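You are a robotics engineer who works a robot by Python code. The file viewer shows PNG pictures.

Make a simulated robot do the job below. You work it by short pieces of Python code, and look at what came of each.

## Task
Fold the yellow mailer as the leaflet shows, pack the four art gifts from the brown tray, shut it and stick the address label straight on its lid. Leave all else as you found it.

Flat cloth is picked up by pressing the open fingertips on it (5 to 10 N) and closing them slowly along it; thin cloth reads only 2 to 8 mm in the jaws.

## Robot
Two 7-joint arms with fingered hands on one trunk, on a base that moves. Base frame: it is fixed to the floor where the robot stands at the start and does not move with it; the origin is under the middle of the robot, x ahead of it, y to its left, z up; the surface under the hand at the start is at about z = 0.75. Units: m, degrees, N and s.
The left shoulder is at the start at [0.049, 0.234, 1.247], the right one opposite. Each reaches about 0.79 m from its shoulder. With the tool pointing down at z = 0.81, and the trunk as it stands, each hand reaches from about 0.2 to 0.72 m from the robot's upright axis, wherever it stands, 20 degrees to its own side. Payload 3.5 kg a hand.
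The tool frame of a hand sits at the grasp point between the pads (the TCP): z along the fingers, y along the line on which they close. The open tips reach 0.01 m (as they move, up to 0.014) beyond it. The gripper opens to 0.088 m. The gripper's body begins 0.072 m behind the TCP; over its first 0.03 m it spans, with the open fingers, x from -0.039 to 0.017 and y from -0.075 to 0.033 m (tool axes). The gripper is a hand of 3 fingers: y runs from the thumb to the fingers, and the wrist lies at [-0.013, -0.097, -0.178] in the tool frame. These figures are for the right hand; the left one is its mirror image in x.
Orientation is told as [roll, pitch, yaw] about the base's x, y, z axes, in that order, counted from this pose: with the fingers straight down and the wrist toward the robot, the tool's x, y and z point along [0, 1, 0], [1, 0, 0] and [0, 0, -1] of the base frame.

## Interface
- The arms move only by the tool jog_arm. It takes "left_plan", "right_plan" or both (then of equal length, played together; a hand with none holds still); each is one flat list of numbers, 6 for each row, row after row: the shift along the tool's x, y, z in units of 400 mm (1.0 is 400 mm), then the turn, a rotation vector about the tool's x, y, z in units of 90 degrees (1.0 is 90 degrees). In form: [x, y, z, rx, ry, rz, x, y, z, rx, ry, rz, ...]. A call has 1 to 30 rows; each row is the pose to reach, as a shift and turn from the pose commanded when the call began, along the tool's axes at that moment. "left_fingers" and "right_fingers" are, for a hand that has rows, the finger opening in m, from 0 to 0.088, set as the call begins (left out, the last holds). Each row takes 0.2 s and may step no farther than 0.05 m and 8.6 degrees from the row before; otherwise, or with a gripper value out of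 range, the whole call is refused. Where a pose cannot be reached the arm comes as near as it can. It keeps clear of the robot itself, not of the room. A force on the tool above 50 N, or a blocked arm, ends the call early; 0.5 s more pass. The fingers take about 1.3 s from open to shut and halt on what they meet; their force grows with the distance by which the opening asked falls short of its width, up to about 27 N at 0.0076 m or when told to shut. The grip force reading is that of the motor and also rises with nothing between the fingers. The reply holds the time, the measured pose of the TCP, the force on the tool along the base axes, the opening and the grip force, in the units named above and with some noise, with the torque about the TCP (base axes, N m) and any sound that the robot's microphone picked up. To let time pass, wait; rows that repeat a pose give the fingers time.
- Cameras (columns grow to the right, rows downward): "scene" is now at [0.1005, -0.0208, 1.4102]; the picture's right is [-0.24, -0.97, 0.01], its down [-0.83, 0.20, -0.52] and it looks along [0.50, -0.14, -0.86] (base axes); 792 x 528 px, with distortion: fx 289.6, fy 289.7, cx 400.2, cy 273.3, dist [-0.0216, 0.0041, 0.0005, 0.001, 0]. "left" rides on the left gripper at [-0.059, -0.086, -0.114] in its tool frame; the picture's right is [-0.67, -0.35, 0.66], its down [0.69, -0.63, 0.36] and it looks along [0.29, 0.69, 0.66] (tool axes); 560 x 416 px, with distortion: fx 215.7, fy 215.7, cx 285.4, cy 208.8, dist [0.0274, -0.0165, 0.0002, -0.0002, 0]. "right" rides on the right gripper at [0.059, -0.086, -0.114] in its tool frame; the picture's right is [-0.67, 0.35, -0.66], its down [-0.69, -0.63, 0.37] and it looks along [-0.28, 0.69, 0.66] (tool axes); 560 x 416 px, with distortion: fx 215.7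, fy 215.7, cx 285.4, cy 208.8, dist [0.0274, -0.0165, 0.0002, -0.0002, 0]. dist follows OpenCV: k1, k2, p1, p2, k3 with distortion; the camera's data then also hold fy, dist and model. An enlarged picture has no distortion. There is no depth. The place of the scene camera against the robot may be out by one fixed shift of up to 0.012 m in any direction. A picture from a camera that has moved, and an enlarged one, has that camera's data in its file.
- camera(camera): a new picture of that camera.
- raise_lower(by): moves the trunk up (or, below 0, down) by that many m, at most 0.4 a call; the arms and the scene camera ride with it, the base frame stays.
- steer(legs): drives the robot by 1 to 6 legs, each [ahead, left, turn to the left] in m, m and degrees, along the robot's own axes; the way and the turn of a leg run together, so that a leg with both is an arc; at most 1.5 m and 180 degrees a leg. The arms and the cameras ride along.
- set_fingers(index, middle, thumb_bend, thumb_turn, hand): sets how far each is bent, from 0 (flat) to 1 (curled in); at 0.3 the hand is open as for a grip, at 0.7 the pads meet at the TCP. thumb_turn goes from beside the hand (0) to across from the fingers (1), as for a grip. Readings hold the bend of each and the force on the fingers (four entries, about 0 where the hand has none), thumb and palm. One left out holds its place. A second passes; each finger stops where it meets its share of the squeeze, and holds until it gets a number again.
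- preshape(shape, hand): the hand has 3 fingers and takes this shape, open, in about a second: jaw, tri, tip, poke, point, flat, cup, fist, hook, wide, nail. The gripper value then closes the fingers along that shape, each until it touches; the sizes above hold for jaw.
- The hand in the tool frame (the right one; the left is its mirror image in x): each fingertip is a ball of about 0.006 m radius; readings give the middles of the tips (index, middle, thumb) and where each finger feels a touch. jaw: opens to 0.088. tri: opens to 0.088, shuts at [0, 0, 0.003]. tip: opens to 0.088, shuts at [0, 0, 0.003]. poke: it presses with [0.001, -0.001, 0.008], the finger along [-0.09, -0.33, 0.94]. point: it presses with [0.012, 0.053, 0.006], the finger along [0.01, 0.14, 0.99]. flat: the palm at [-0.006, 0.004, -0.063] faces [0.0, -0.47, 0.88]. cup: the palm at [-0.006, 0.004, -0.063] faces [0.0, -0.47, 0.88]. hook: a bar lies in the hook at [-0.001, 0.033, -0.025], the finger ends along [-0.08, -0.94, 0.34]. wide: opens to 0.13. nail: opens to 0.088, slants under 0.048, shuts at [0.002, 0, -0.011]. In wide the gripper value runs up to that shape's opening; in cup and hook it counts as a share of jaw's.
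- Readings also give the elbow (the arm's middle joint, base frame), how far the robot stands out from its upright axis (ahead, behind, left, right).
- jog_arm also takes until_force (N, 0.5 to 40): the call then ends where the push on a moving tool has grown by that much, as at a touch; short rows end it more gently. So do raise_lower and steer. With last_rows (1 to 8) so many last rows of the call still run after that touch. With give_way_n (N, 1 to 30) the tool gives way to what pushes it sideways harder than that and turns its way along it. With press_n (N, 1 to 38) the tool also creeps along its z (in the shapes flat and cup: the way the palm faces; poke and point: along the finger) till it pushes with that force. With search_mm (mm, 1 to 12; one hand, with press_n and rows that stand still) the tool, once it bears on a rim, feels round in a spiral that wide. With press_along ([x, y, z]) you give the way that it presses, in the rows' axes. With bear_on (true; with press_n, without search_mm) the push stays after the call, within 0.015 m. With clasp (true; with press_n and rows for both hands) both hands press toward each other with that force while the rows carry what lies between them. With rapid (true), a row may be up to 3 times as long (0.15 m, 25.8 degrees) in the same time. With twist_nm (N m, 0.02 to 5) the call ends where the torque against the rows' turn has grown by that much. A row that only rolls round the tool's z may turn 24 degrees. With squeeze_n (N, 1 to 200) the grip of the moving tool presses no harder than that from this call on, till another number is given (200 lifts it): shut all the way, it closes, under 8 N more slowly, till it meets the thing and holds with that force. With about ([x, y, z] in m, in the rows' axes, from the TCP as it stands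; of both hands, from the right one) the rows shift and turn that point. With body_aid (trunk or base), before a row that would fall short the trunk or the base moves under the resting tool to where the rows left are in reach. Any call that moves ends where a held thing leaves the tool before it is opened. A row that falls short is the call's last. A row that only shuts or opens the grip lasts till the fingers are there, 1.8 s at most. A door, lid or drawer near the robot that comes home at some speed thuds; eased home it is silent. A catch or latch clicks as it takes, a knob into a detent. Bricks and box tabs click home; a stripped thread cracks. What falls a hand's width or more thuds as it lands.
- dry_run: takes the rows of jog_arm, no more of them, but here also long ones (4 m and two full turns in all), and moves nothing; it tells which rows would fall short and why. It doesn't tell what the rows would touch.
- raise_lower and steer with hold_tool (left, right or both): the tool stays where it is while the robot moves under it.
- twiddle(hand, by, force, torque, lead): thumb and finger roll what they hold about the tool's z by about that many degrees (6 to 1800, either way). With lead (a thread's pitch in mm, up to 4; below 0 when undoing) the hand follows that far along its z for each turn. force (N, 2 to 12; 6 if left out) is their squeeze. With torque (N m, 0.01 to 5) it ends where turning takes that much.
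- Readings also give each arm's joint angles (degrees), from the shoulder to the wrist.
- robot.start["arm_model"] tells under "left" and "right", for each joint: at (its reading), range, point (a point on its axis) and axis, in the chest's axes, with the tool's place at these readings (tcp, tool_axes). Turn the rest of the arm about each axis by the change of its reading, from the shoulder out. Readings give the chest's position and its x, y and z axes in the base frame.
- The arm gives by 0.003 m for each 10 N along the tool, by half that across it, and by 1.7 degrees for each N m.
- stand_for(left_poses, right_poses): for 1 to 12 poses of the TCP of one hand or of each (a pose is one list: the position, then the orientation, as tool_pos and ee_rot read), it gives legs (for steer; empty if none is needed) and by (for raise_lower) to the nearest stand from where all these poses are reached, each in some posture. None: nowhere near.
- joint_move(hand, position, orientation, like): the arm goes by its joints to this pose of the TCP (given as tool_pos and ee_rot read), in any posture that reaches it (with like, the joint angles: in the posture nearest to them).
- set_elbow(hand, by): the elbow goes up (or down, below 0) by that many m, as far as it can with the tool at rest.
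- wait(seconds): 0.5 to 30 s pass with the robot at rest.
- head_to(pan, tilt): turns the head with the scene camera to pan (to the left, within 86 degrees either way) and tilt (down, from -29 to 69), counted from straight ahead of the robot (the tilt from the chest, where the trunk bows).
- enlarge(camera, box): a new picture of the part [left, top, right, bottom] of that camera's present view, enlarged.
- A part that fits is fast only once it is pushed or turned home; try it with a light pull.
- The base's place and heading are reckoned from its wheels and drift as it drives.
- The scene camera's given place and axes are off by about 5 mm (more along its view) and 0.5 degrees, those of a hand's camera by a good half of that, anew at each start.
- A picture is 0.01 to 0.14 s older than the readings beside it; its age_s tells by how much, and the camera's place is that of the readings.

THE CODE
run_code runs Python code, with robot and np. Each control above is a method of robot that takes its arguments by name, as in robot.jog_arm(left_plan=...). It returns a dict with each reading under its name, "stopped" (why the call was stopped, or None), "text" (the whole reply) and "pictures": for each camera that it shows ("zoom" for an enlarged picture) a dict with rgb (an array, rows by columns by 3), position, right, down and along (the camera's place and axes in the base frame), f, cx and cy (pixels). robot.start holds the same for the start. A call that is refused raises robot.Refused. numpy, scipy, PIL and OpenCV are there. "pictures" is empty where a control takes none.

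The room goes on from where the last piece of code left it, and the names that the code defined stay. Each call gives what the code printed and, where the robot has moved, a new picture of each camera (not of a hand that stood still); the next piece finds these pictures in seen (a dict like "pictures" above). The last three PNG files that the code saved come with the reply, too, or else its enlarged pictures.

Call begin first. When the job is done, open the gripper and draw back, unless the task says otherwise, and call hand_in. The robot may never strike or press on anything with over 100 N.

Request:
begin()

```text
The code runs in /workdir/runs/start0.
time: 0.0
left_tool_pos: [0.4793, 0.0297, 1.1281]
left_ee_rot: [0.1, 0.0, -0.1]
left_force: [-0.5, -1.2, 0.8]
left_torque: [0.0, 0.01, 0.01]
left_gripper_width: 0.0876
left_gripper_force: 0.2
left_shape: jaw
left_bend: [0.3, 0.3, 0.3, 0.97]
left_finger forces: [0.0, 0.0, 0.0, 0.0, 0.1, 0.0]
left_fingertips: [[-0.0053, 0.0492, 0.0021], [0.0091, 0.0498, 0.0037], [-0.0003, -0.0497, 0.0007]]
left_joint angles: [92.3, 42.2, -66.9, 109.4, 97.4, -111.8, 121.2]
left_elbow: [0.3348, 0.3267, 1.2827]
right_tool_pos: [0.3558, -0.285, 0.9873]
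right_ee_rot: [0.0, 0.2, 0.0]
right_force: [-0.2, 0.0, 0.3]
right_torque: [0.01, 0.01, 0.0]
right_gripper_width: 0.0876
right_gripper_force: 0.0
right_shape: jaw
right_bend: [0.3, 0.3, 0.3, 0.97]
right_finger forces: [0.0, 0.1, 0.0, 0.1, 0.0, 0.1]
right_fingertips: [[0.0046, 0.0495, 0.0017], [-0.0087, 0.0497, 0.0028], [0.0, -0.0497, 0.0014]]
right_joint angles: [5.1, 33.4, 4.0, 143.0, 75.1, -128.5, 71.5]
right_elbow: [0.0676, -0.4078, 0.9791]
trunk travel left (down, up): [-0.305, 0.15]
robot x, y, heading: [0.0013, -0.0005, -0.0]
stands out: [0.543, 0.23, 0.381, 0.48]
chest position: [-0.0101, -0.001, 1.2295]
chest axes: [[0.998, 0.0, -0.0631], [0.0, 1.0, 0.0007], [0.0631, -0.0007, 0.998]]
head pan, tilt: [-14.2, 55.5]
at 0 s; pictures: scene, right, left
```

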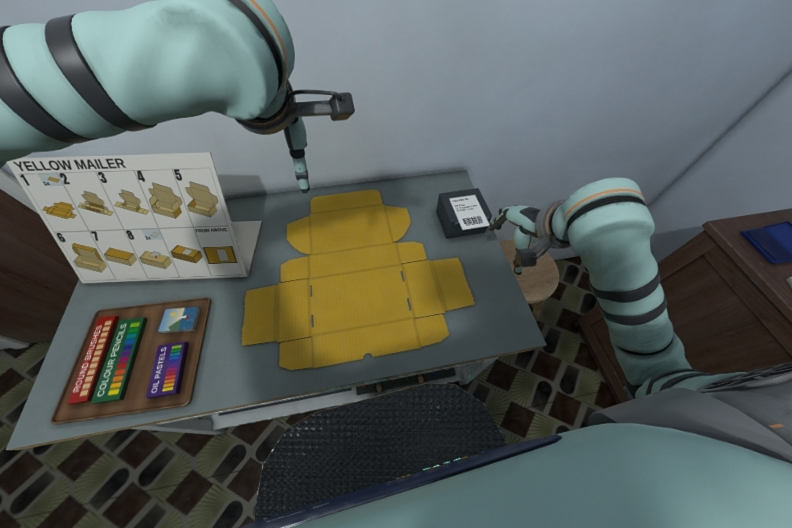

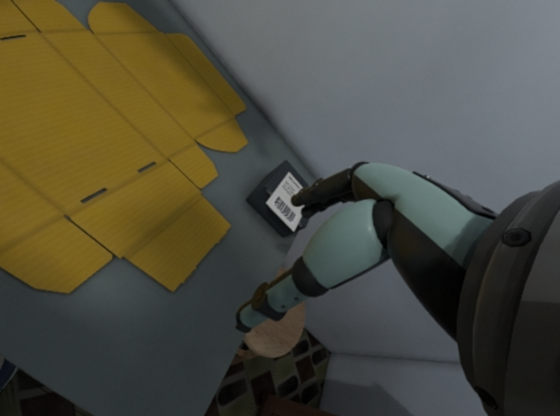

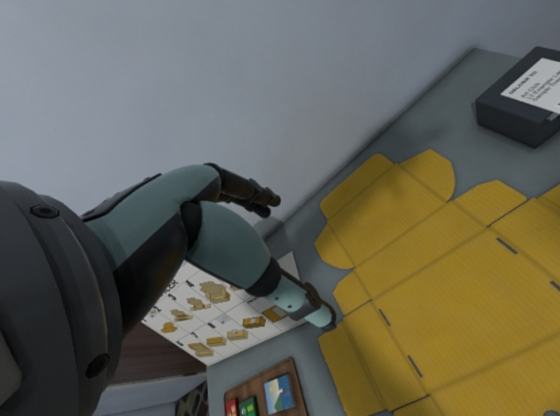

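```python
from PIL import Image
import json
print(robot.start.keys())
r=robot.enlarge(camera="scene", box=[0,145,260,295])
print(r['text'])
Image.fromarray(r['pictures']['zoom']['rgb']).save('a.png')
r=robot.enlarge(camera="scene", box=[10,160,130,235])
Image.fromarray(r['pictures']['zoom']['rgb']).save('b.png')
r=robot.enlarge(camera="scene", box=[110,160,230,235])
Image.fromarray(r['pictures']['zoom']['rgb']).save('c.png')
print(robot.start['arm_model'])
```

```text
dict_keys(['stopped', 'text', 'time', 'left_tool_pos', 'left_ee_rot', 'left_force', 'left_torque', 'left_gripper_width', 'left_gripper_force', 'left_shape', 'left_bend', 'left_finger forces', 'left_fingertips', 'left_joint angles', 'left_elbow', 'right_tool_pos', 'right_ee_rot', 'right_force', 'right_torque', 'right_gripper_width', 'right_gripper_force', 'right_shape', 'right_bend', 'right_finger forces', 'right_fingertips', 'right_joint angles', 'right_elbow', 'trunk travel left (down, up)', 'robot x, y, heading', 'stands out', 'chest position', 'chest axes', 'head pan, tilt', 'pictures', 'arm_model'])
2.91 times; it has an f, cx and cy of its own
{'left': {'at': [92.34, 42.22, -66.95, 109.39, 97.43, -111.8, 121.18], 'range': [[-66.0, 170.0], [-23.0, 147.0], [-147.0, 147.0], [2.0, 144.0], [-164.0, 164.0], [-164.0, 164.0], [-172.0, 172.0]], 'point': [[0.0374, 0.1739, 0.001], [0.0572, 0.2352, 0.0208], [0.139, 0.2707, 0.0354], [0.3405, 0.3272, 0.0737], [0.3734, 0.2381, 0.087], [0.3834, 0.0446, 0.1029], [0.4192, 0.0445, 0.0612]], 'axis': [[0.0006, -0.9556, -0.2948], [-0.0428, -0.2946, 0.9547], [-0.905, -0.3934, -0.162], [0.2051, -0.07, -0.9762], [-0.0511, 0.9953, -0.0821], [-0.8878, 0.4483, -0.1041], [-0.6519, 0.0006, 0.7583]], 'slides': [False, False, False, False, False, False, False], 'tcp': [0.4915, 0.0318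, -0.0683], 'tool_axes': [[0.0001, 1.0, -0.0008], [0.9979, 0.0, 0.0643], [0.0643, -0.0008, -0.9979]]}, 'right': {'at': [5.13, 33.43, 4.01, 142.98, 75.1, -128.54, 71.53], 'range': [[-66.0, 170.0], [-23.0, 147.0], [-147.0, 147.0], [2.0, 144.0], [-164.0, 164.0], [-164.0, 164.0], [-172.0, 172.0]], 'point': [[0.0374, -0.1721, 0.0012], [0.0391, -0.2395, 0.0013], [0.047, -0.2892, -0.0737], [0.0941, -0.4062, -0.2451], [0.1667, -0.378, -0.189], [0.2692, -0.2963, -0.0454], [0.305, -0.2964, -0.0872]], 'axis': [[-0.0007, -0.9551, 0.2962], [-0.9958, -0.0264, -0.0875], [0.0875, -0.5504, -0.8303], [-0.0958, -0.8343, 0.543], [0.5271, 0.4202, 0.7386], [0.9489, -0.2743, 0.156], [0.6517, -0.0006, -0.7585]], 'slides': [False, False, False, False, False, False, False], 'tcp': [0.3773, -0.2838, -0.2167], 'tool_axes': [[0.0, 1.0, -0.0007], [0.998, 0.0, 0.064], [0.064, -0.0007, -0.998]]}}
at 0 s; pictures: a.png, b.png, c.png
```

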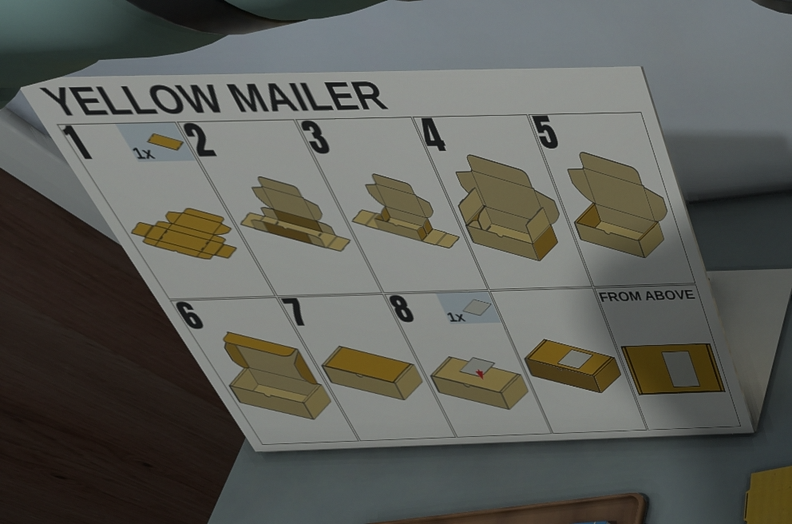

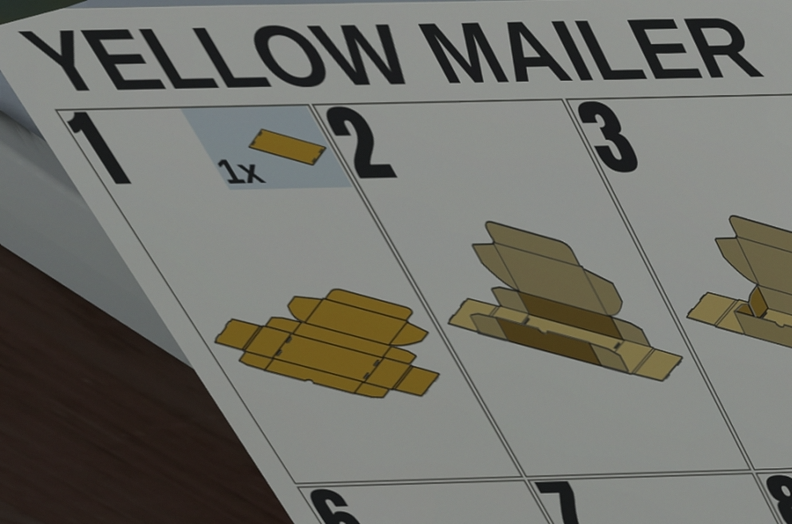

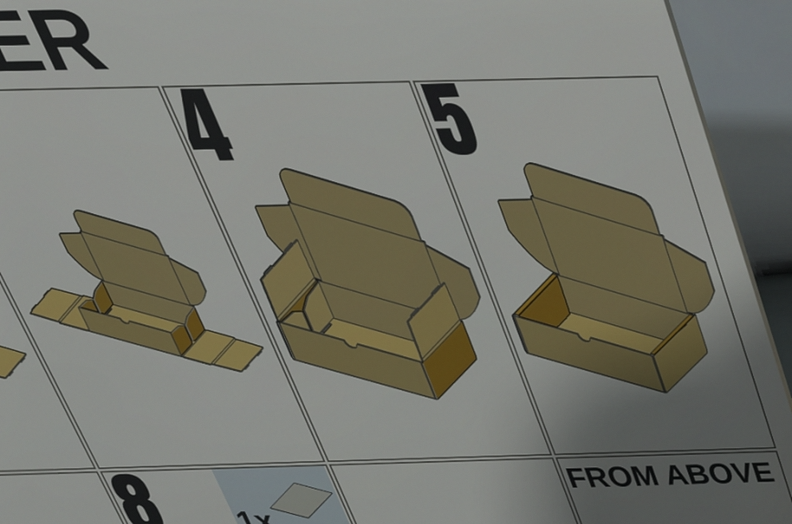

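```python
r=robot.enlarge(camera="scene", box=[50,220,160,290])
Image.fromarray(r['pictures']['zoom']['rgb']).save('a.png')
r=robot.enlarge(camera="scene", box=[140,215,250,285])
Image.fromarray(r['pictures']['zoom']['rgb']).save('b.png')
r=robot.enlarge(camera="scene", box=[210,175,510,385])
Image.fromarray(r['pictures']['zoom']['rgb']).save('c.png')
Z0=r['pictures']['zoom']
print({k:v for k,v in Z0.items() if k!='rgb'})
print({k:v for k,v in robot.start['pictures']['scene'].items() if k!='rgb'})
```

```text
{'position': array([ 0.1005, -0.0208,  1.4102]), 'right': array([-0.2449, -0.9694,  0.0148]), 'down': array([-0.8328,  0.2026, -0.5152]), 'along': array([ 0.4964, -0.1385, -0.857 ]), 'f': 713.6, 'cx': 497.5, 'cy': 245.2, 'age_s': 0.035}
{'position': array([ 0.1005, -0.0208,  1.4102]), 'right': array([-0.2449, -0.9694,  0.0148]), 'down': array([-0.8328,  0.2026, -0.5152]), 'along': array([ 0.4964, -0.1385, -0.857 ]), 'f': 289.6, 'cx': 400.2, 'cy': 273.3, 'fy': 289.7, 'dist': array([-0.0216,  0.0041,  0.0005,  0.001 ,  0.    ]), 'model': 'radial', 'age_s': 0.035}
at 0 s; pictures: a.png, b.png, c.png
```

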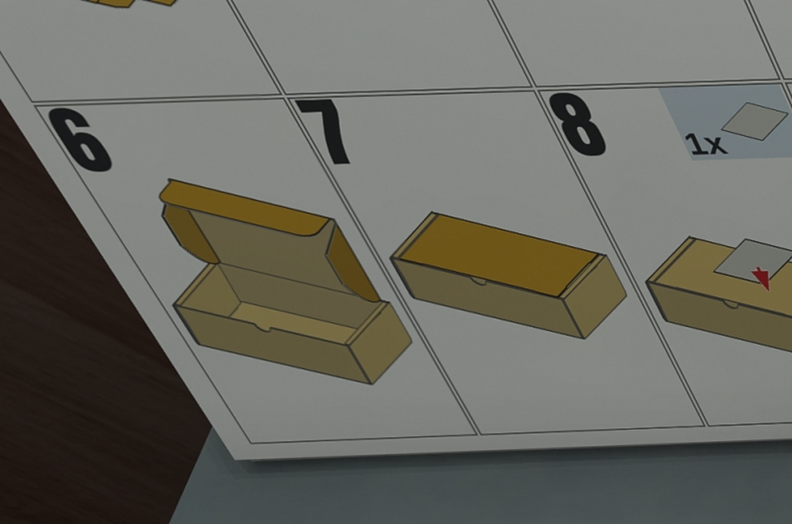

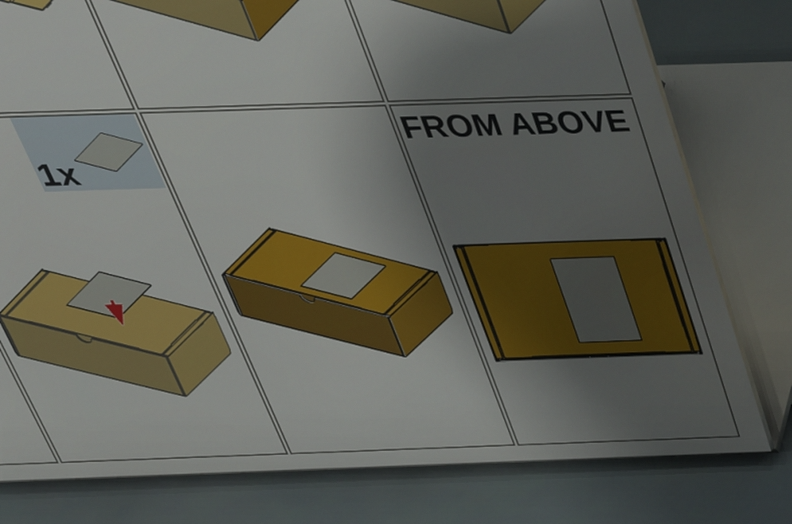

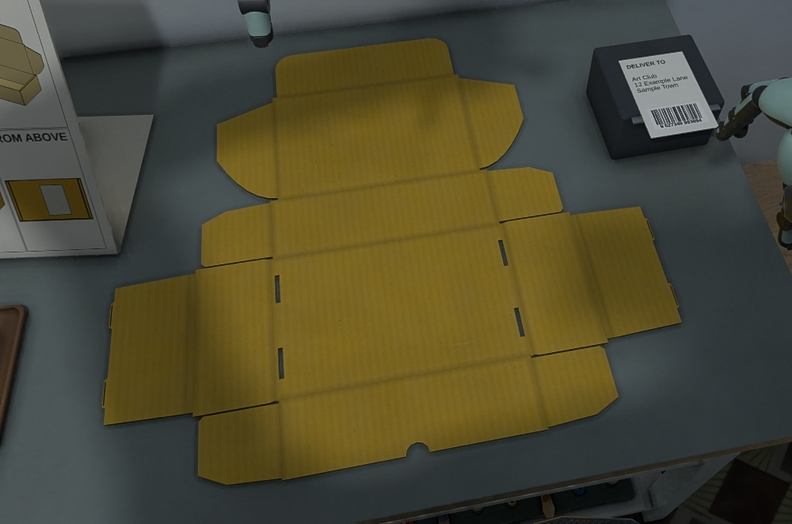

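```python
import cv2
from scipy.spatial.transform import Rotation as Rot
from PIL import Image, ImageDraw
np.set_printoptions(precision=4, suppress=True, linewidth=150)
def camR(p): 
    R=np.array([p['right'],p['down'],p['along']],float)
    u,s,vt=np.linalg.svd(R); return u@vt
def proj(p,P):
    P=np.atleast_2d(np.array(P,float))
    c=(P-p['position'])@camR(p).T
    x=c[:,0]/c[:,2]; y=c[:,1]/c[:,2]
    if 'dist' in p:
        k1,k2,p1,p2,k3=p['dist']; r2=x*x+y*y
        rad=1+k1*r2+k2*r2*r2+k3*r2**3
        x,y=x*rad+2*p1*x*y+p2*(r2+2*x*x), y*rad+p1*(r2+2*y*y)+2*p2*x*y
        bad=r2>3.5
        x=np.where(bad,-99,x)
    x=np.where(c[:,2]<=0,-99,x)
    return np.stack([p['f']*x+p['cx'], p.get('fy',p['f'])*y+p['cy']],1)
def ray(p,u,v):
    if 'dist' in p:
        K=np.array([[p['f'],0,p['cx']],[0,p.get('fy',p['f']),p['cy']],[0,0,1]])
        x,y=cv2.undistortPoints(np.array([[[u,v]]],float),K,np.array(p['dist'],float))[0,0]
    else:
        x,y=(u-p['cx'])/p['f'],(v-p['cy'])/p['f']
    d=camR(p).T@np.array([x,y,1.]); return np.array(p['position'],float), d/np.linalg.norm(d)
def hit(p,u,v,z=0.75):
    o,d=ray(p,u,v); return o+d*(z-o[2])/d[2]
def tri(obs):
    A=np.zeros((3,3));b=np.zeros(3)
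    for p,u,v in obs:
        o,d=ray(p,u,v); M=np.eye(3)-np.outer(d,d); A+=M; b+=M@o
    X=np.linalg.solve(A,b)
    return X,[float(np.linalg.norm(np.cross(X-ray(p,u,v)[0],ray(p,u,v)[1]))) for p,u,v in obs]
def ortho(p,x0,x1,y0,y1,z=0.75,res=0.0005,grid=0.02,name=None):
    xs=np.arange(x1,x0,-res); ys=np.arange(y1,y0,-res)
    Y,X=np.meshgrid(ys,xs)
    uv=proj(p,np.stack([X.ravel(),Y.ravel(),np.full(X.size,z)],1)).astype(np.float32)
    im=cv2.remap(np.ascontiguousarray(p['rgb']),uv[:,0].reshape(X.shape),uv[:,1].reshape(X.shape),cv2.INTER_CUBIC)
    im=np.clip((im/255.)**0.75*255,0,255).astype(np.uint8)
    if grid:
        for g in np.arange(np.ceil(x0/grid),np.floor(x1/grid)+1)*grid:
            r=int(round((x1-g)/res)); cv2.line(im,(0,r),(8,r),(255,0,0),1); cv2.putText(im,'%.2f'%g,(10,r+4),0,0.35,(255,255,255),1)
        for g in np.arange(np.ceil(y0/grid),np.floor(y1/grid)+1)*grid:
            c=int(round((y1-g)/res)); cv2.line(im,(c,0),(c,8),(255,0,0),1); cv2.putText(im,'%.2f'%g,(c-14,20),0,0.33,(255,255,255),1)
    if name: Image.fromarray(im).save(name)
    return im
ortho(Z0,0.2,0.75,-0.35,0.35,name='a.png',res=0.0006)
r=robot.enlarge(camera="scene", box=[30,285,230,430])
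Zt=r['pictures']['zoom']
Image.fromarray(Zt['rgb']).save('b.png')
r=robot.enlarge(camera="scene", box=[420,175,520,250])
Zl=r['pictures']['zoom']
Image.fromarray(Zl['rgb']).save('c.png')
```

```text
at 0 s; pictures: a.png, b.png, c.png
```

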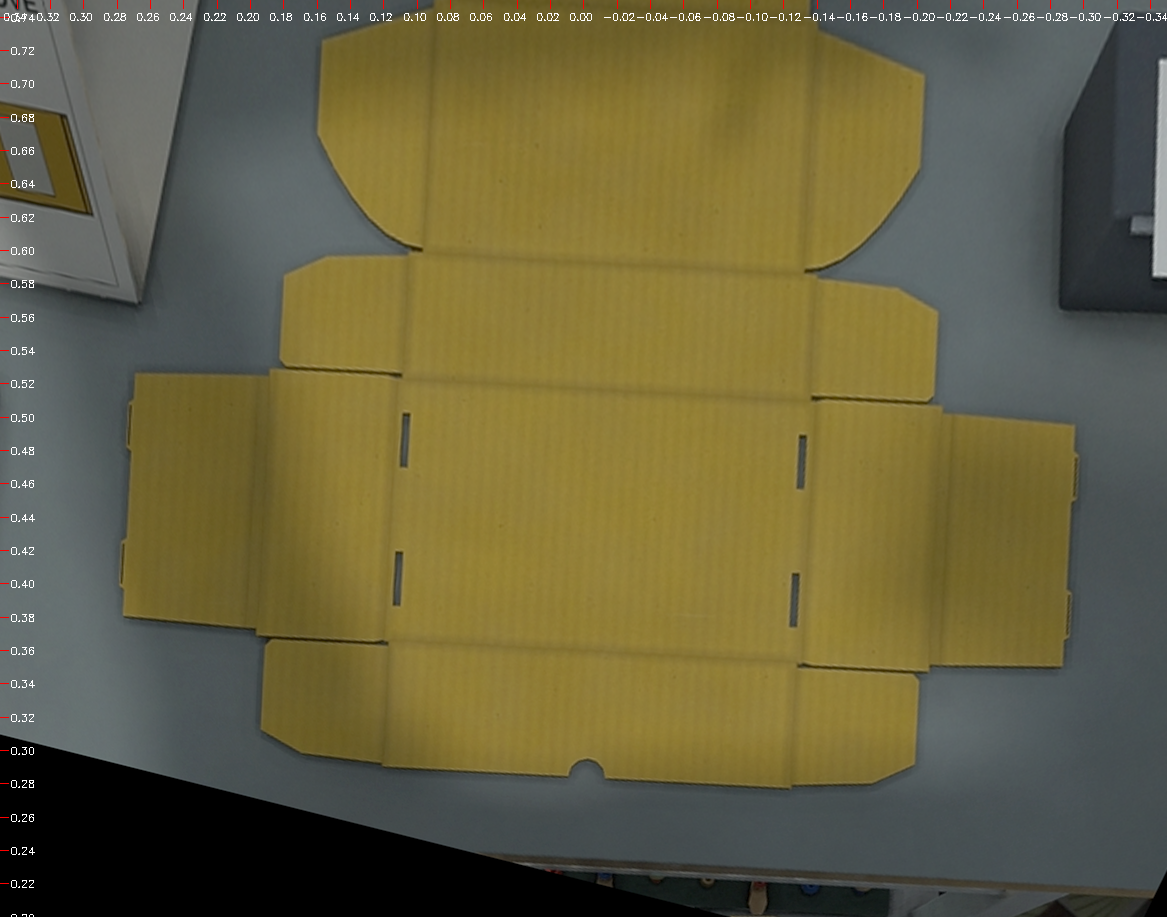

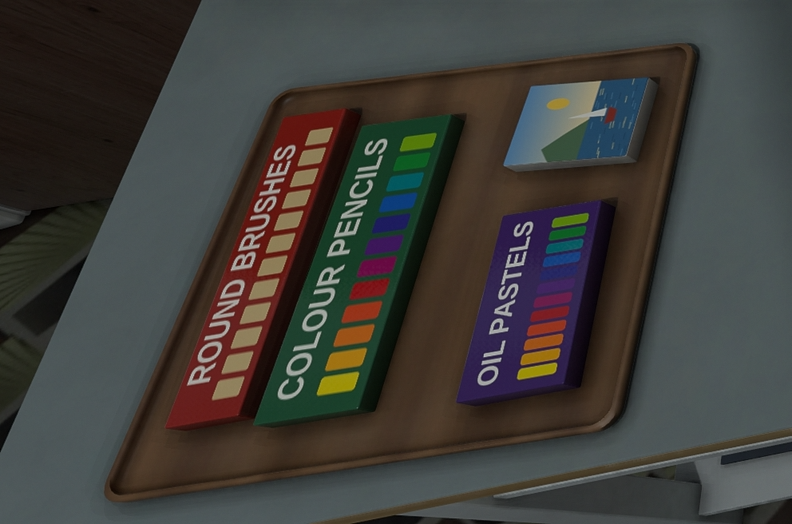

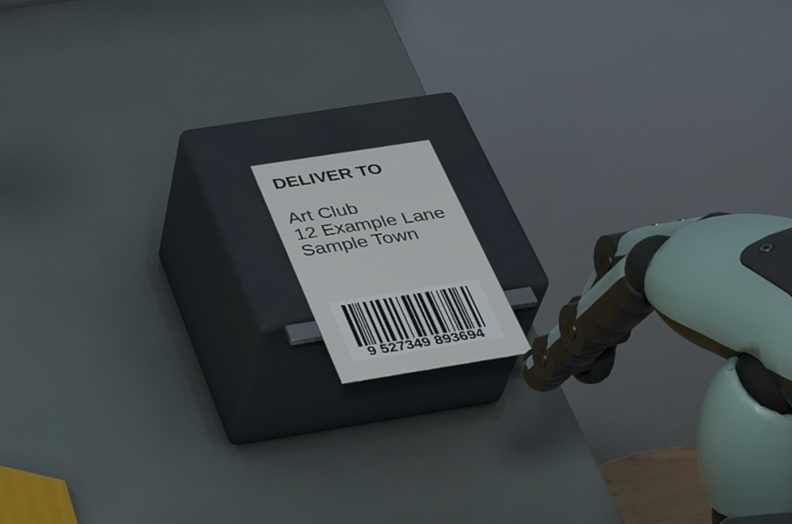

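```python
R0=np.array([[0,1,0],[1,0,0],[0,0,-1.]]).T
def RM(rpy): return Rot.from_euler('xyz',rpy,degrees=True).as_matrix()@R0
def RPY(R): return Rot.from_matrix(R@R0.T).as_euler('xyz',degrees=True)
def zoom(cam,box,name=None,gam=0.8):
    r=robot.enlarge(camera=cam,box=[int(round(b)) for b in box]); p=r['pictures']['zoom']
    if name: Image.fromarray(np.clip((p['rgb']/255.)**gam*255,0,255).astype(np.uint8)).save(name)
    return p
ZR=zoom('right',[60,120,280,310],'a.png')
ZL=zoom('left',[300,130,560,340],'b.png')
ZS=zoom('scene',[380,235,490,355],'c.png')
```

```text
at 0 s; pictures: a.png, b.png, c.png
```

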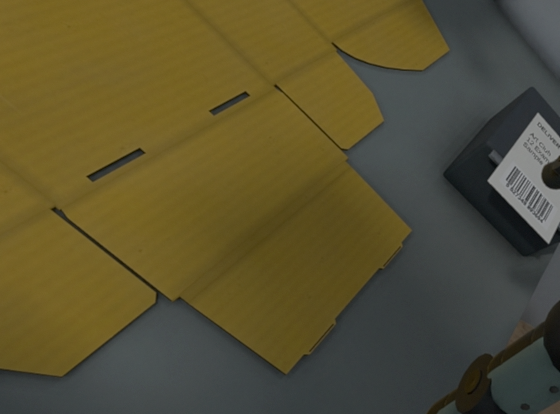

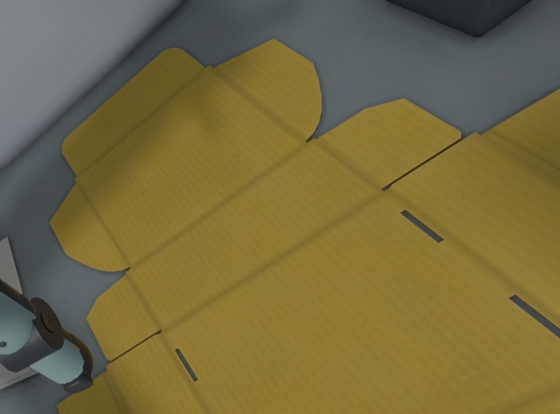

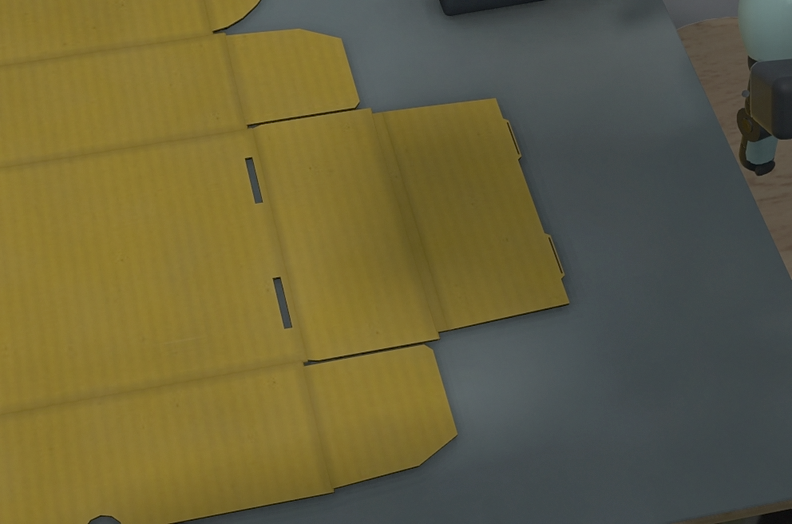

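```python
pairs={'inner far':((411,230),(496,98)),'inner near':((288,374),(569,304)),'outer far':((347,157),(371,108)),'outer near':((175,300),(439,339)),
'slot far a':((248,94),(248,158)),'slot far b':((211,113),(259,202)),'slot near a':((143,151),(277,278)),'slot near b':((88,179),(288,327)),
'fear':((63,376),(457,434)),'bear':((383,120),(342,38))}
for k,(a,b) in pairs.items(): print(k,*tri([(ZR,*a),(ZS,*b)]))
pairs={'wing tip':((274,39),(517,85)),'wing2':((314,63),(523,119)),'bear a':((404,98),(527,167)),'bear b':((446,112),(552,172)),'slot':((404,212),(501,240)),'tuck r':((209,66),(455,75)),'tuck l':((77,178),(274,98)),'lwing':((51,222),(217,122)),'lear':((88,318),(202,224)),'lslot':((178,349),(277,276))}
for k,(a,b) in pairs.items(): print(k,*tri([(ZL,*a),(Z0,*b)]))
```

```text
inner far [ 0.4943 -0.2943  0.7545] [0.0021353337830389077, 0.0021353337830389858]
inner near [ 0.3583 -0.2935  0.7311] [0.0019235485276913168, 0.0019235485276913092]
outer far [ 0.5055 -0.2151  0.7548] [0.0021244219607584277, 0.0021244219607584264]
outer near [ 0.3525 -0.2086  0.7413] [0.002596345830395648, 0.002596345830395811]
slot far a [ 0.4923 -0.1322  0.7478] [0.002134749297422542, 0.0021347492974226434]
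slot far b [ 0.4593 -0.1304  0.7499] [0.001997572255326431, 0.0019975722553263312]
slot near a [ 0.4091 -0.1279  0.7477] [0.002384281848391811, 0.002384281848391665]
slot near b [ 0.3765 -0.1256  0.7493] [0.0018946056738678436, 0.0018946056738677614]
fear [ 0.2951 -0.1994  0.7431] [0.001876353064801862, 0.001876353064801894]
bear [ 0.5609 -0.2128  0.7556] [0.0017144857205678562, 0.0017144857205678812]
wing tip [ 0.7356 -0.2159  0.7129] [0.002971399797461705, 0.0029713997974617]
wing2 [ 0.6673 -0.2068  0.7265] [0.0007206368957678234, 0.0007206368957679517]
bear a [ 0.5502 -0.1838  0.7942] [0.008605924867843022, 0.008605924867842911]
bear b [ 0.5222 -0.1943  0.8078] [0.0015171053919017631, 0.0015171053919016307]
slot [ 0.4979 -0.1334  0.7331] [0.002236768080148751, 0.0022367680801487814]
tuck r [ 0.762 -0.141  0.725] [0.00017685651952202366, 0.00017685651952204095]
tuck l [0.7598 0.0896 0.7426] [0.0014164755399973064, 0.0014164755399973727]
lwing [0.7259 0.1561 0.7539] [0.0009124524855069466, 0.0009124524855069147]
lear [0.5907 0.1825 0.7439] [0.0013760110859591958, 0.0013760110859591496]
lslot [0.5087 0.1101 0.7386] [0.0019126309593977897, 0.001912630959397777]
at 0 s; pictures: none, as the robot has not moved
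```

```python
S=dict(robot.start); LOG=[]
def upd(r):
    for k,v in r.items():
        if k not in('pictures',): S[k]=v
    LOG.append({k:v for k,v in r.items() if k!='pictures'})
    return r
def pose(h): return np.array(S[h+'_tool_pos'],float), RM(S[h+'_ee_rot'])
def brief(r=None,hs=('left','right')):
    if r is not None:
        if r.get('stopped'): print('STOPPED:',r['stopped'])
        known=('time','left_','right_','trunk travel','robot x','stands out','chest','head pan')
        for l in r['text'].split('\n'):
            if l.strip() and not l.startswith(known): print('  >>',l)
    for h in hs:
        print(h[0].upper(),'t=%.1f'%S['time'],'p',np.array(S[h+'_tool_pos']),'rpy',S[h+'_ee_rot'],'F',S[h+'_force'],'w',S[h+'_gripper_width'],'gf',S[h+'_gripper_force'],'ff',S[h+'_finger forces'])
def interp(p0,Ra,p1,Rb,n):
    rv=Rot.from_matrix(Ra.T@Rb).as_rotvec()
    return [(p0+(p1-p0)*t, Ra@Rot.from_rotvec(rv*t).as_matrix()) for t in np.arange(1,n+1)/n]
def nsteps(p0,Ra,p1,Rb,step,astep):
    a=np.degrees(np.linalg.norm(Rot.from_matrix(Ra.T@Rb).as_rotvec()))
    return int(max(1,np.ceil(np.linalg.norm(p1-p0)/step-1e-9),np.ceil(a/astep-1e-9)))
def rows(p0,Ra,poses):
    out=[]
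    for p,R in poses:
        out+=list(Ra.T@(p-p0)/0.4)+list(np.degrees(Rot.from_matrix(Ra.T@R).as_rotvec())/90)
    return [float(x) for x in out]
def asR(R,h):
    if R is None: return pose(h)[1]
    R=np.array(R,float)
    return RM(R) if R.shape==(3,) else R
CMD={'left':None,'right':None}
def cmd(h):
    p,R=pose(h)
    c=CMD[h]
    if c is not None and np.linalg.norm(c[0]-p)<0.006 and np.degrees(np.linalg.norm(Rot.from_matrix(c[1].T@R).as_rotvec()))<2.5: return c
    return p,R
def dense(h,wps,step=0.03,astep=7):
    p,R=cmd(h); out=[]
    for q,Q in wps:
        q=np.array(q,float); Q=R if Q is None else asR(Q,h)
        out+=interp(p,R,q,Q,nsteps(p,R,q,Q,step,astep)); p,R=q,Q
    return out
def play(plans,quiet=False,**kw):
    n=max(len(v) for v in plans.values())
    plans={h:v+[v[-1]]*(n-len(v)) for h,v in plans.items()}
    for i in range(0,n,30):
        a={}
        for h,v in plans.items():
            p,R=cmd(h); a[h+'_plan']=rows(p,R,v[i:i+30])
        r=upd(robot.jog_arm(**a,**kw))
        for h,v in plans.items(): CMD[h]=None if (r['stopped'] or 'press_n' in kw or 'give_way_n' in kw) else v[i:i+30][-1]
        if r['stopped']: break
    if not quiet or r['stopped']: brief(r,list(plans))
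    return r
def path(h,wps,step=0.03,astep=7,fingers=None,**kw):
    if fingers is not None: kw[h+'_fingers']=fingers
    return play({h:dense(h,wps,step,astep)},**kw)
def go(h,p,R=None,**kw): return path(h,[(p,R)],**kw)
def rel(h,d,R=None,**kw): return go(h,cmd(h)[0]+np.array(d,float),R,**kw)
def dry(h,wps,step=0.04,astep=8,show=True):
    p,R=cmd(h)
    ps=[];Q=R
    for q,Qn in wps:
        Q=Q if Qn is None else asR(Qn,h); ps.append((np.array(q,float),Q))
    r=robot.dry_run(**{h+'_plan':rows(p,R,ps)})
    if show: print('dry',h,r['text'])
    return r
def jm(h,p,R,like=None):
    kw={} if like is None else {'like':[float(x) for x in like]}
    r=upd(robot.joint_move(hand=h,position=[float(x) for x in p],orientation=[float(x) for x in RPY(asR(R,h))],**kw)); CMD[h]=None; brief(r,[h]); return r
def cam(c,name=None,gam=0.8):
    p=robot.camera(camera=c)['pictures'][c]
    if name: Image.fromarray(np.clip((p['rgb']/255.)**gam*255,0,255).astype(np.uint8)).save(name)
    return p
P0=robot.start['pictures']['scene']
for k,uv in {'table NL':(8,449),'table NR':(543,347),'table FR':(467,171),'leaf FR':(247,277),'leaf FL':(80,284),'leaf BR':(262,221)}.items(): print(k,hit(P0,*uv))
ortho(P0,0.15,0.95,-0.55,0.75,res=0.0011,grid=0.05,name='a.png')
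dry('right',[([0.36,-0.38,0.80],[0,0,0])])
```

```text
table NL [0.2762 0.7192 0.75  ]
table NR [ 0.2097 -0.4022  0.75  ]
table FR [ 0.8237 -0.4484  0.75  ]
leaf FR [0.5675 0.2677 0.75  ]
leaf FL [0.6499 0.6947 0.75  ]
leaf BR [0.7566 0.2282 0.75  ]
dry right every row is in reach
right fingertips at the last pose, as now bent (base frame): [[0.409, -0.374, 0.799], [0.41, -0.388, 0.798], [0.31, -0.379, 0.8]]
at 0 s; pictures: scene, a.png
```

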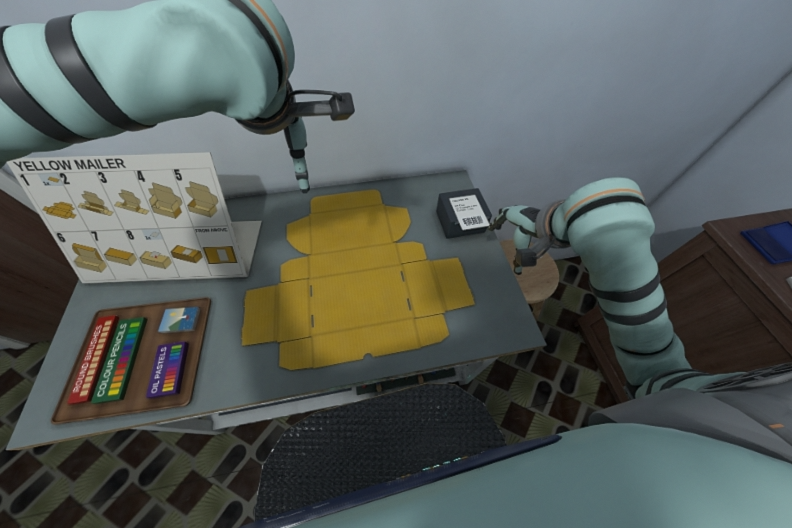

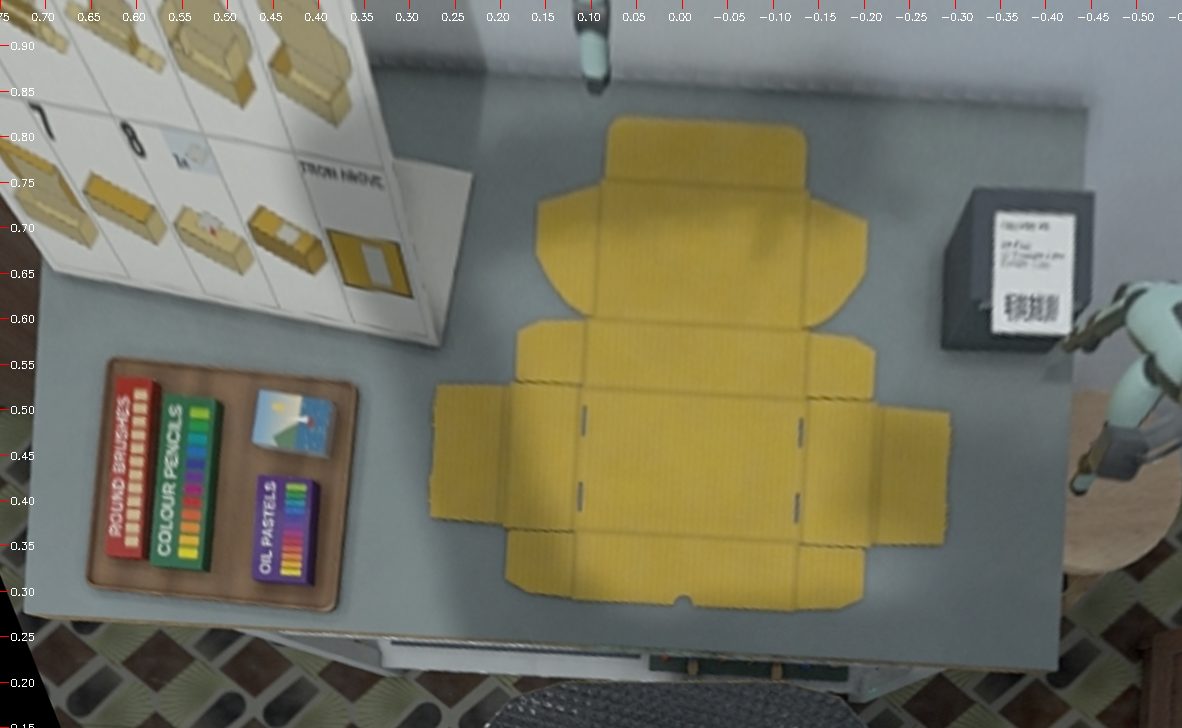

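```python
go('right',[0.42,-0.15,0.93],[0,0,60])
ims=[]
def cambox(p,P,half):
    uv=proj(p,P)[0]; return [uv[0]-half*1.5,uv[1]-half,uv[0]+half*1.5,uv[1]+half]
def clipbox(b,W=792,H=528):
    w=b[2]-b[0];h=b[3]-b[1]
    x=min(max(b[0],0),W-w);y=min(max(b[1],0),H-h); return [x,y,x+w,y+h]
def look(P,half=60,name=None,c='scene'):
    p=cam(c)
    W,H=(792,528) if c=='scene' else (560,416)
    uv=proj(p,P)[0]; a=W/H
    return zoom(c,clipbox([uv[0]-half*a,uv[1]-half,uv[0]+half*a,uv[1]+half],W,H),name)
look([0.42,-0.18,1.0],90,'a.png')
print(S['right_joint angles'],S['right_elbow'])
```

```text
>> right joints allow a turn about the tool's z of: [90.0, -250.0]
R t=2.3 p [ 0.4213 -0.1506  0.9296] rpy [-0.2, -0.3, 60.2] F [0.3, 0.1, 0.1] w 0.0877 gf 0.1 ff [0.0, 0.0, 0.1, 0.0, 0.0, 0.0]
[20.8, 25.4, -11.2, 115.0, 85.7, -108.2, 9.8] [0.1514, -0.356, 0.9735]
at 2 s; pictures: scene, right, a.png
```

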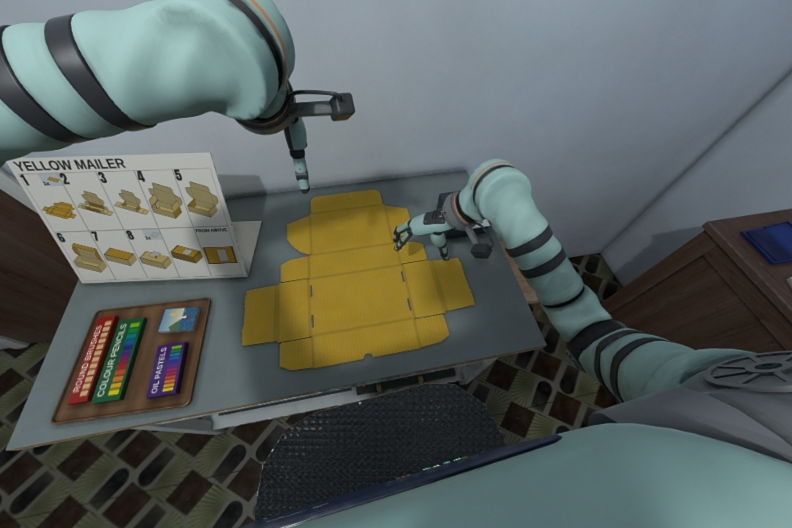

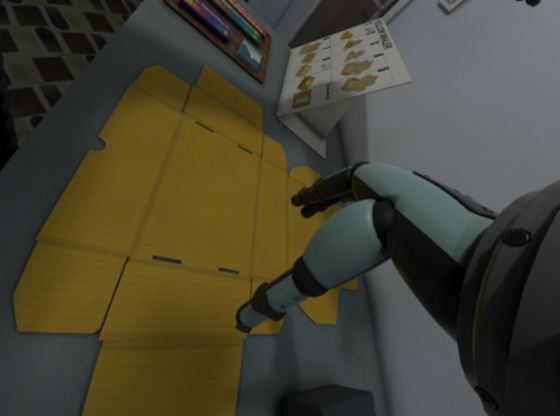

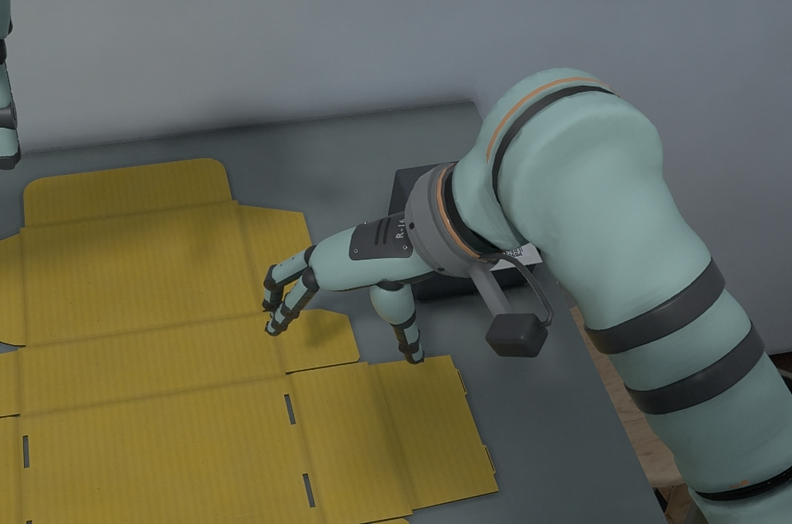

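```python
jm('left',[0.36,0.25,1.02],[0,0,-40],like=[20,30,-10,120,85,-110,30])
print(S['left_joint angles'],S['left_elbow'])
r=dry('right',[([0.45,-0.05,1.13],[0,20,90])])
```

```text
L t=5.3 p [0.3606 0.2509 1.019 ] rpy [-0.2, 0.0, -40.1] F [0.6, 0.0, 0.0] w 0.0876 gf 0.0 ff [0.0, 0.0, 0.0, 0.0, 0.0, 0.0]
[12.0, 48.9, 3.7, 135.8, 100.0, -108.8, 37.5] [0.1027, 0.467, 1.0363]
dry right every row is in reach
right fingertips at the last pose, as now bent (base frame): [[0.444, -0.004, 1.113], [0.458, -0.004, 1.112], [0.449, -0.097, 1.148]]
at 5 s; pictures: scene, left
```

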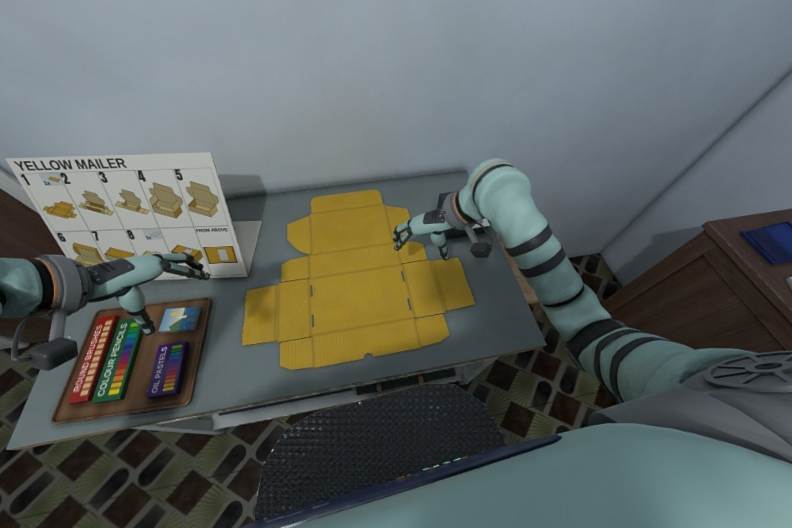

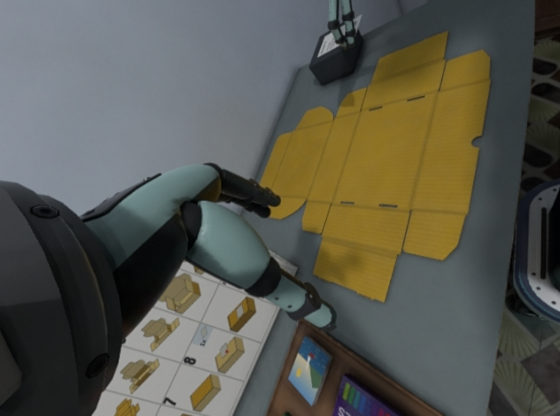

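```python
dry('right',[([0.45,-0.02,1.13],[35,0,90])])
go('right',[0.45,-0.02,1.13],[35,0,90])
def shape(h,s):
    r=upd(robot.preshape(shape=s,hand=h)); print(s,S[h+'_bend'],S[h+'_fingertips'],S[h+'_gripper_width']); return r
def fing(h,w,n=1,**kw):
    p,R=cmd(h); return play({h:[(p,R)]*n},**{h+'_fingers':w},**kw)
def profile(h,label,res=0.0006):
    p,R=pose(h)
    z=look(p+R@np.array([0,-0.02,-0.06]),90)
    ys=np.arange(0.11,-0.13,-res); zs=np.arange(-0.17,0.03,res)
    Y,Zz=np.meshgrid(ys,zs)
    P=p+np.stack([0*Y.ravel(),Y.ravel(),Zz.ravel()],1)@R.T
    uv=proj(z,P).astype(np.float32)
    im=cv2.remap(np.ascontiguousarray(z['rgb']),uv[:,0].reshape(Y.shape),uv[:,1].reshape(Y.shape),cv2.INTER_CUBIC)
    im=np.clip((im/255.)**0.7*255,0,255).astype(np.uint8)
    for y in np.arange(-0.12,0.11,0.02):
        for zz in np.arange(-0.16,0.03,0.02):
            cv2.circle(im,(int((0.11-y)/res),int((zz+0.17)/res)),2 if abs(y)<1e-6 and abs(zz)<1e-6 else 1,(255,0,0),-1)
    cv2.putText(im,label,(5,15),0,0.5,(255,255,0),1)
    return im
ims=[profile('right','jaw open')]
fing('right',0.0); print(S['right_fingertips']); ims.append(profile('right','jaw shut'))
shape('right','nail'); ims.append(profile('right','nail open'))
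fing('right',0.04); print(S['right_fingertips'],S['right_bend']); ims.append(profile('right','nail 0.04'))
fing('right',0.0); print(S['right_fingertips'],S['right_bend']); ims.append(profile('right','nail shut'))
for s in ['point','poke','flat','hook']:
    shape('right',s); ims.append(profile('right',s))
Image.fromarray(np.vstack([np.hstack(ims[i:i+3]) for i in (0,3,6)])).save('a.png')
```

```text
dry right every row is in reach
right fingertips at the last pose, as now bent (base frame): [[0.443, 0.029, 1.133], [0.454, 0.03, 1.124], [0.448, -0.07, 1.131]]
  >> right joints allow a turn about the tool's z of: [130.0, -10.0]
R t=7.6 p [ 0.4518 -0.0178  1.1302] rpy [34.8, 0.2, 90.0] F [-0.4, 0.9, 0.6] w 0.0877 gf 0.0 ff [0.0, 0.1, 0.1, 0.0, 0.0, 0.1]
  >> right joints allow a turn about the tool's z of: [130.0, -10.0]
R t=12.0 p [ 0.448  -0.0188  1.1307] rpy [35.1, 0.1, 90.0] F [-0.5, 0.2, 0.4] w 0.0 gf 27.5 ff [0.0, 0.0, 0.0, 0.0, 0.0, 0.0]
[[0.0054, -0.0026, 0.002], [-0.0108, -0.0007, 0.0017], [-0.0021, 0.0007, 0.0002]]
nail [0.33, 0.91, 0.33, 0.98] [[0.0005, 0.0461, 0.0031], [-0.0071, -0.0049, -0.0373], [-0.0007, -0.0428, 0.0025]] 0.0811
  >> right joints allow a turn about the tool's z of: [130.0, -10.0]
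R t=16.0 p [ 0.4482 -0.0188  1.1306] rpy [35.1, 0.1, 90.0] F [1.2, 0.1, 0.1] w 0.0395 gf 0.1 ff [0.0, 0.0, 0.0, 0.0, 0.0, 0.1]
[[0.0013, 0.024, -0.0113], [-0.0074, -0.0026, -0.0397], [0.0013, -0.0259, -0.0124]] [0.62, 0.93, 0.39, 1.0]
  >> right joints allow a turn about the tool's z of: [130.0, -10.0]
R t=18.1 p [ 0.4482 -0.0188  1.1306] rpy [35.1, 0.1, 90.0] F [-0.7, 1.2, 0.7] w 0.0001 gf 10.4 ff [0.0, 0.0, 0.1, 0.0, 0.0, 0.0]
[[0.0036, 0.0026, -0.0101], [-0.0074, -0.0026, -0.0397], [0.0024, -0.0053, -0.0108]] [0.76, 0.93, 0.55, 1.0]
point [0.26, 0.96, 0.99, 0.59] [[0.011, 0.0563, -0.0018], [-0.0091, -0.0068, -0.0436], [0.0149, 0.029, -0.0232]] 0.0001
poke [0.68, 0.89, 1.0, 0.9] [[0.0018, 0.0029, 0.0041], [-0.0087, -0.0023, -0.0348], [0.0108, 0.0023, -0.0298]] 0.0001
flat [0.02, 0.03, 0.76, 0.27] [[0.0087, 0.0784, -0.0167], [-0.0091, 0.0856, -0.0134], [0.0358, 0.0453, -0.037]] 0.0001
hook [0.58, 0.49, 0.72, 0.11] [[0.0071, 0.0287, -0.0132], [-0.0094, 0.0343, -0.0079], [0.0411, 0.042, -0.0356]] 0.0399
at 23 s; pictures: scene, right, a.png
```

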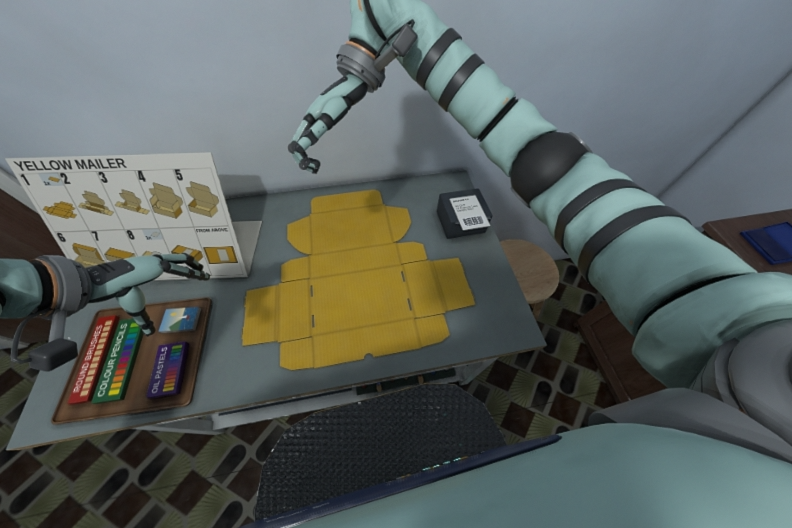

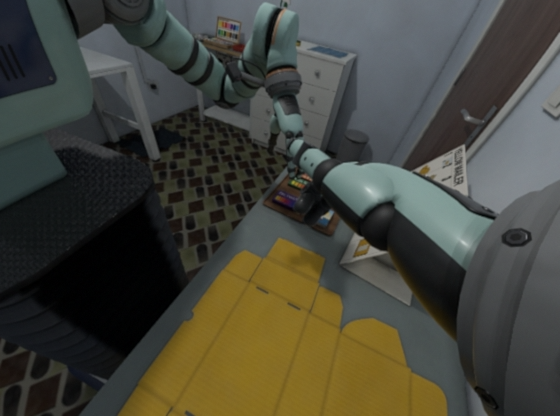

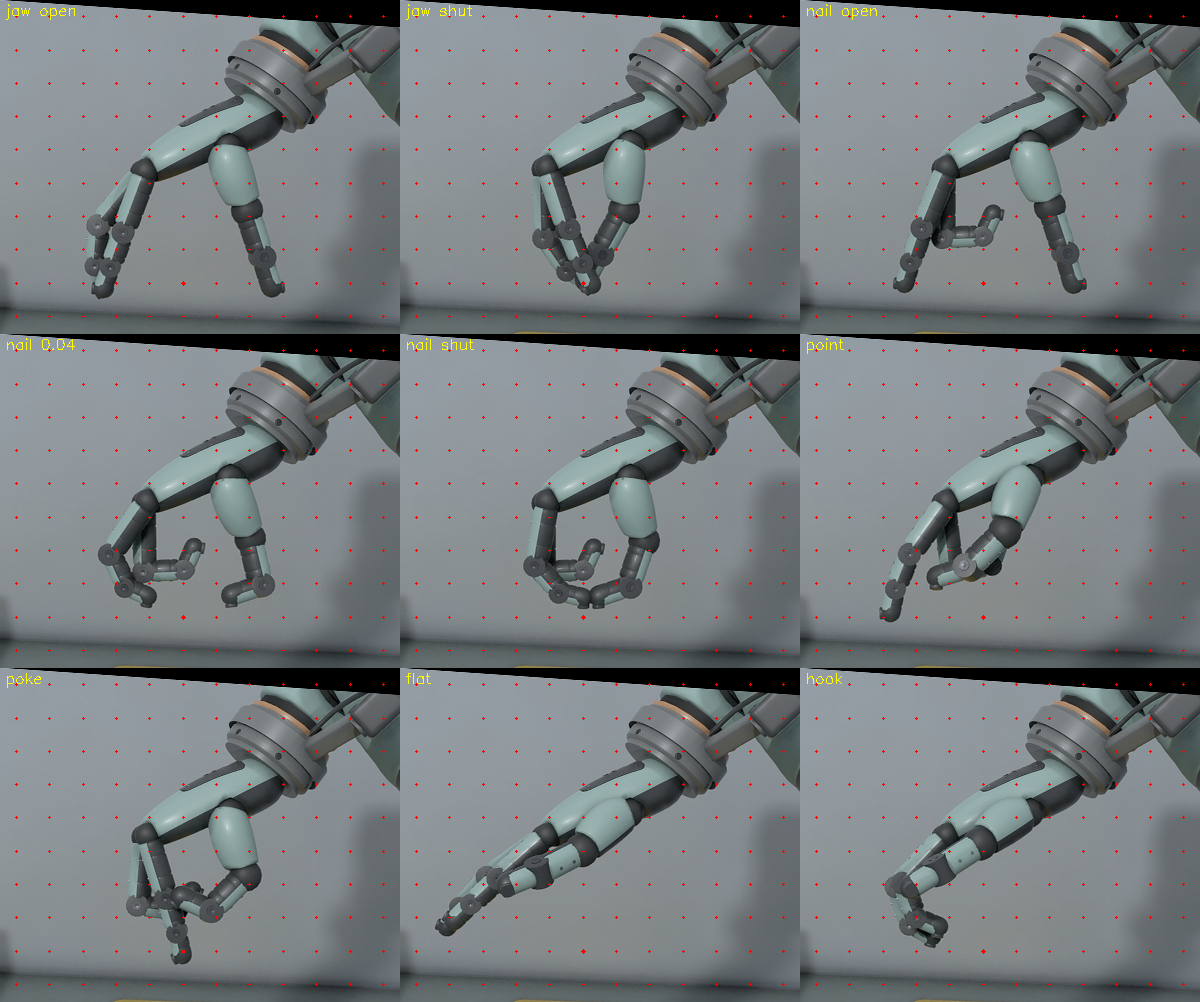

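```python
def setf(h,**kw):
    r=upd(robot.set_fingers(hand=h,**kw)); print(h,S[h+'_bend'],S[h+'_fingertips']); return r
shape('right','nail'); fing('right',0.04,quiet=True); print(S['right_fingertips'])
setf('right',index=0.95)
ims=[profile('right','thumb nail')]
Image.fromarray(np.hstack(ims)).save('a.png')
p,R=pose('right')
look(p+R@np.array([0,-0.03,-0.015]),25,'b.png')
```

```text
nail [0.32, 0.91, 0.33, 0.87] [[-0.0001, 0.0471, 0.0035], [-0.0085, -0.0018, -0.0369], [0.008, -0.0449, 0.0027]] 0.0811
[[0.0008, 0.0242, -0.0107], [-0.0073, -0.0025, -0.0394], [-0.0007, -0.0272, -0.0114]]
right [0.88, 0.93, 0.39, 1.0] [[0.0038, -0.0063, -0.0298], [-0.0079, -0.0028, -0.0387], [-0.0001, -0.0256, -0.0112]]
at 27 s; pictures: scene, right, a.png, b.png
```

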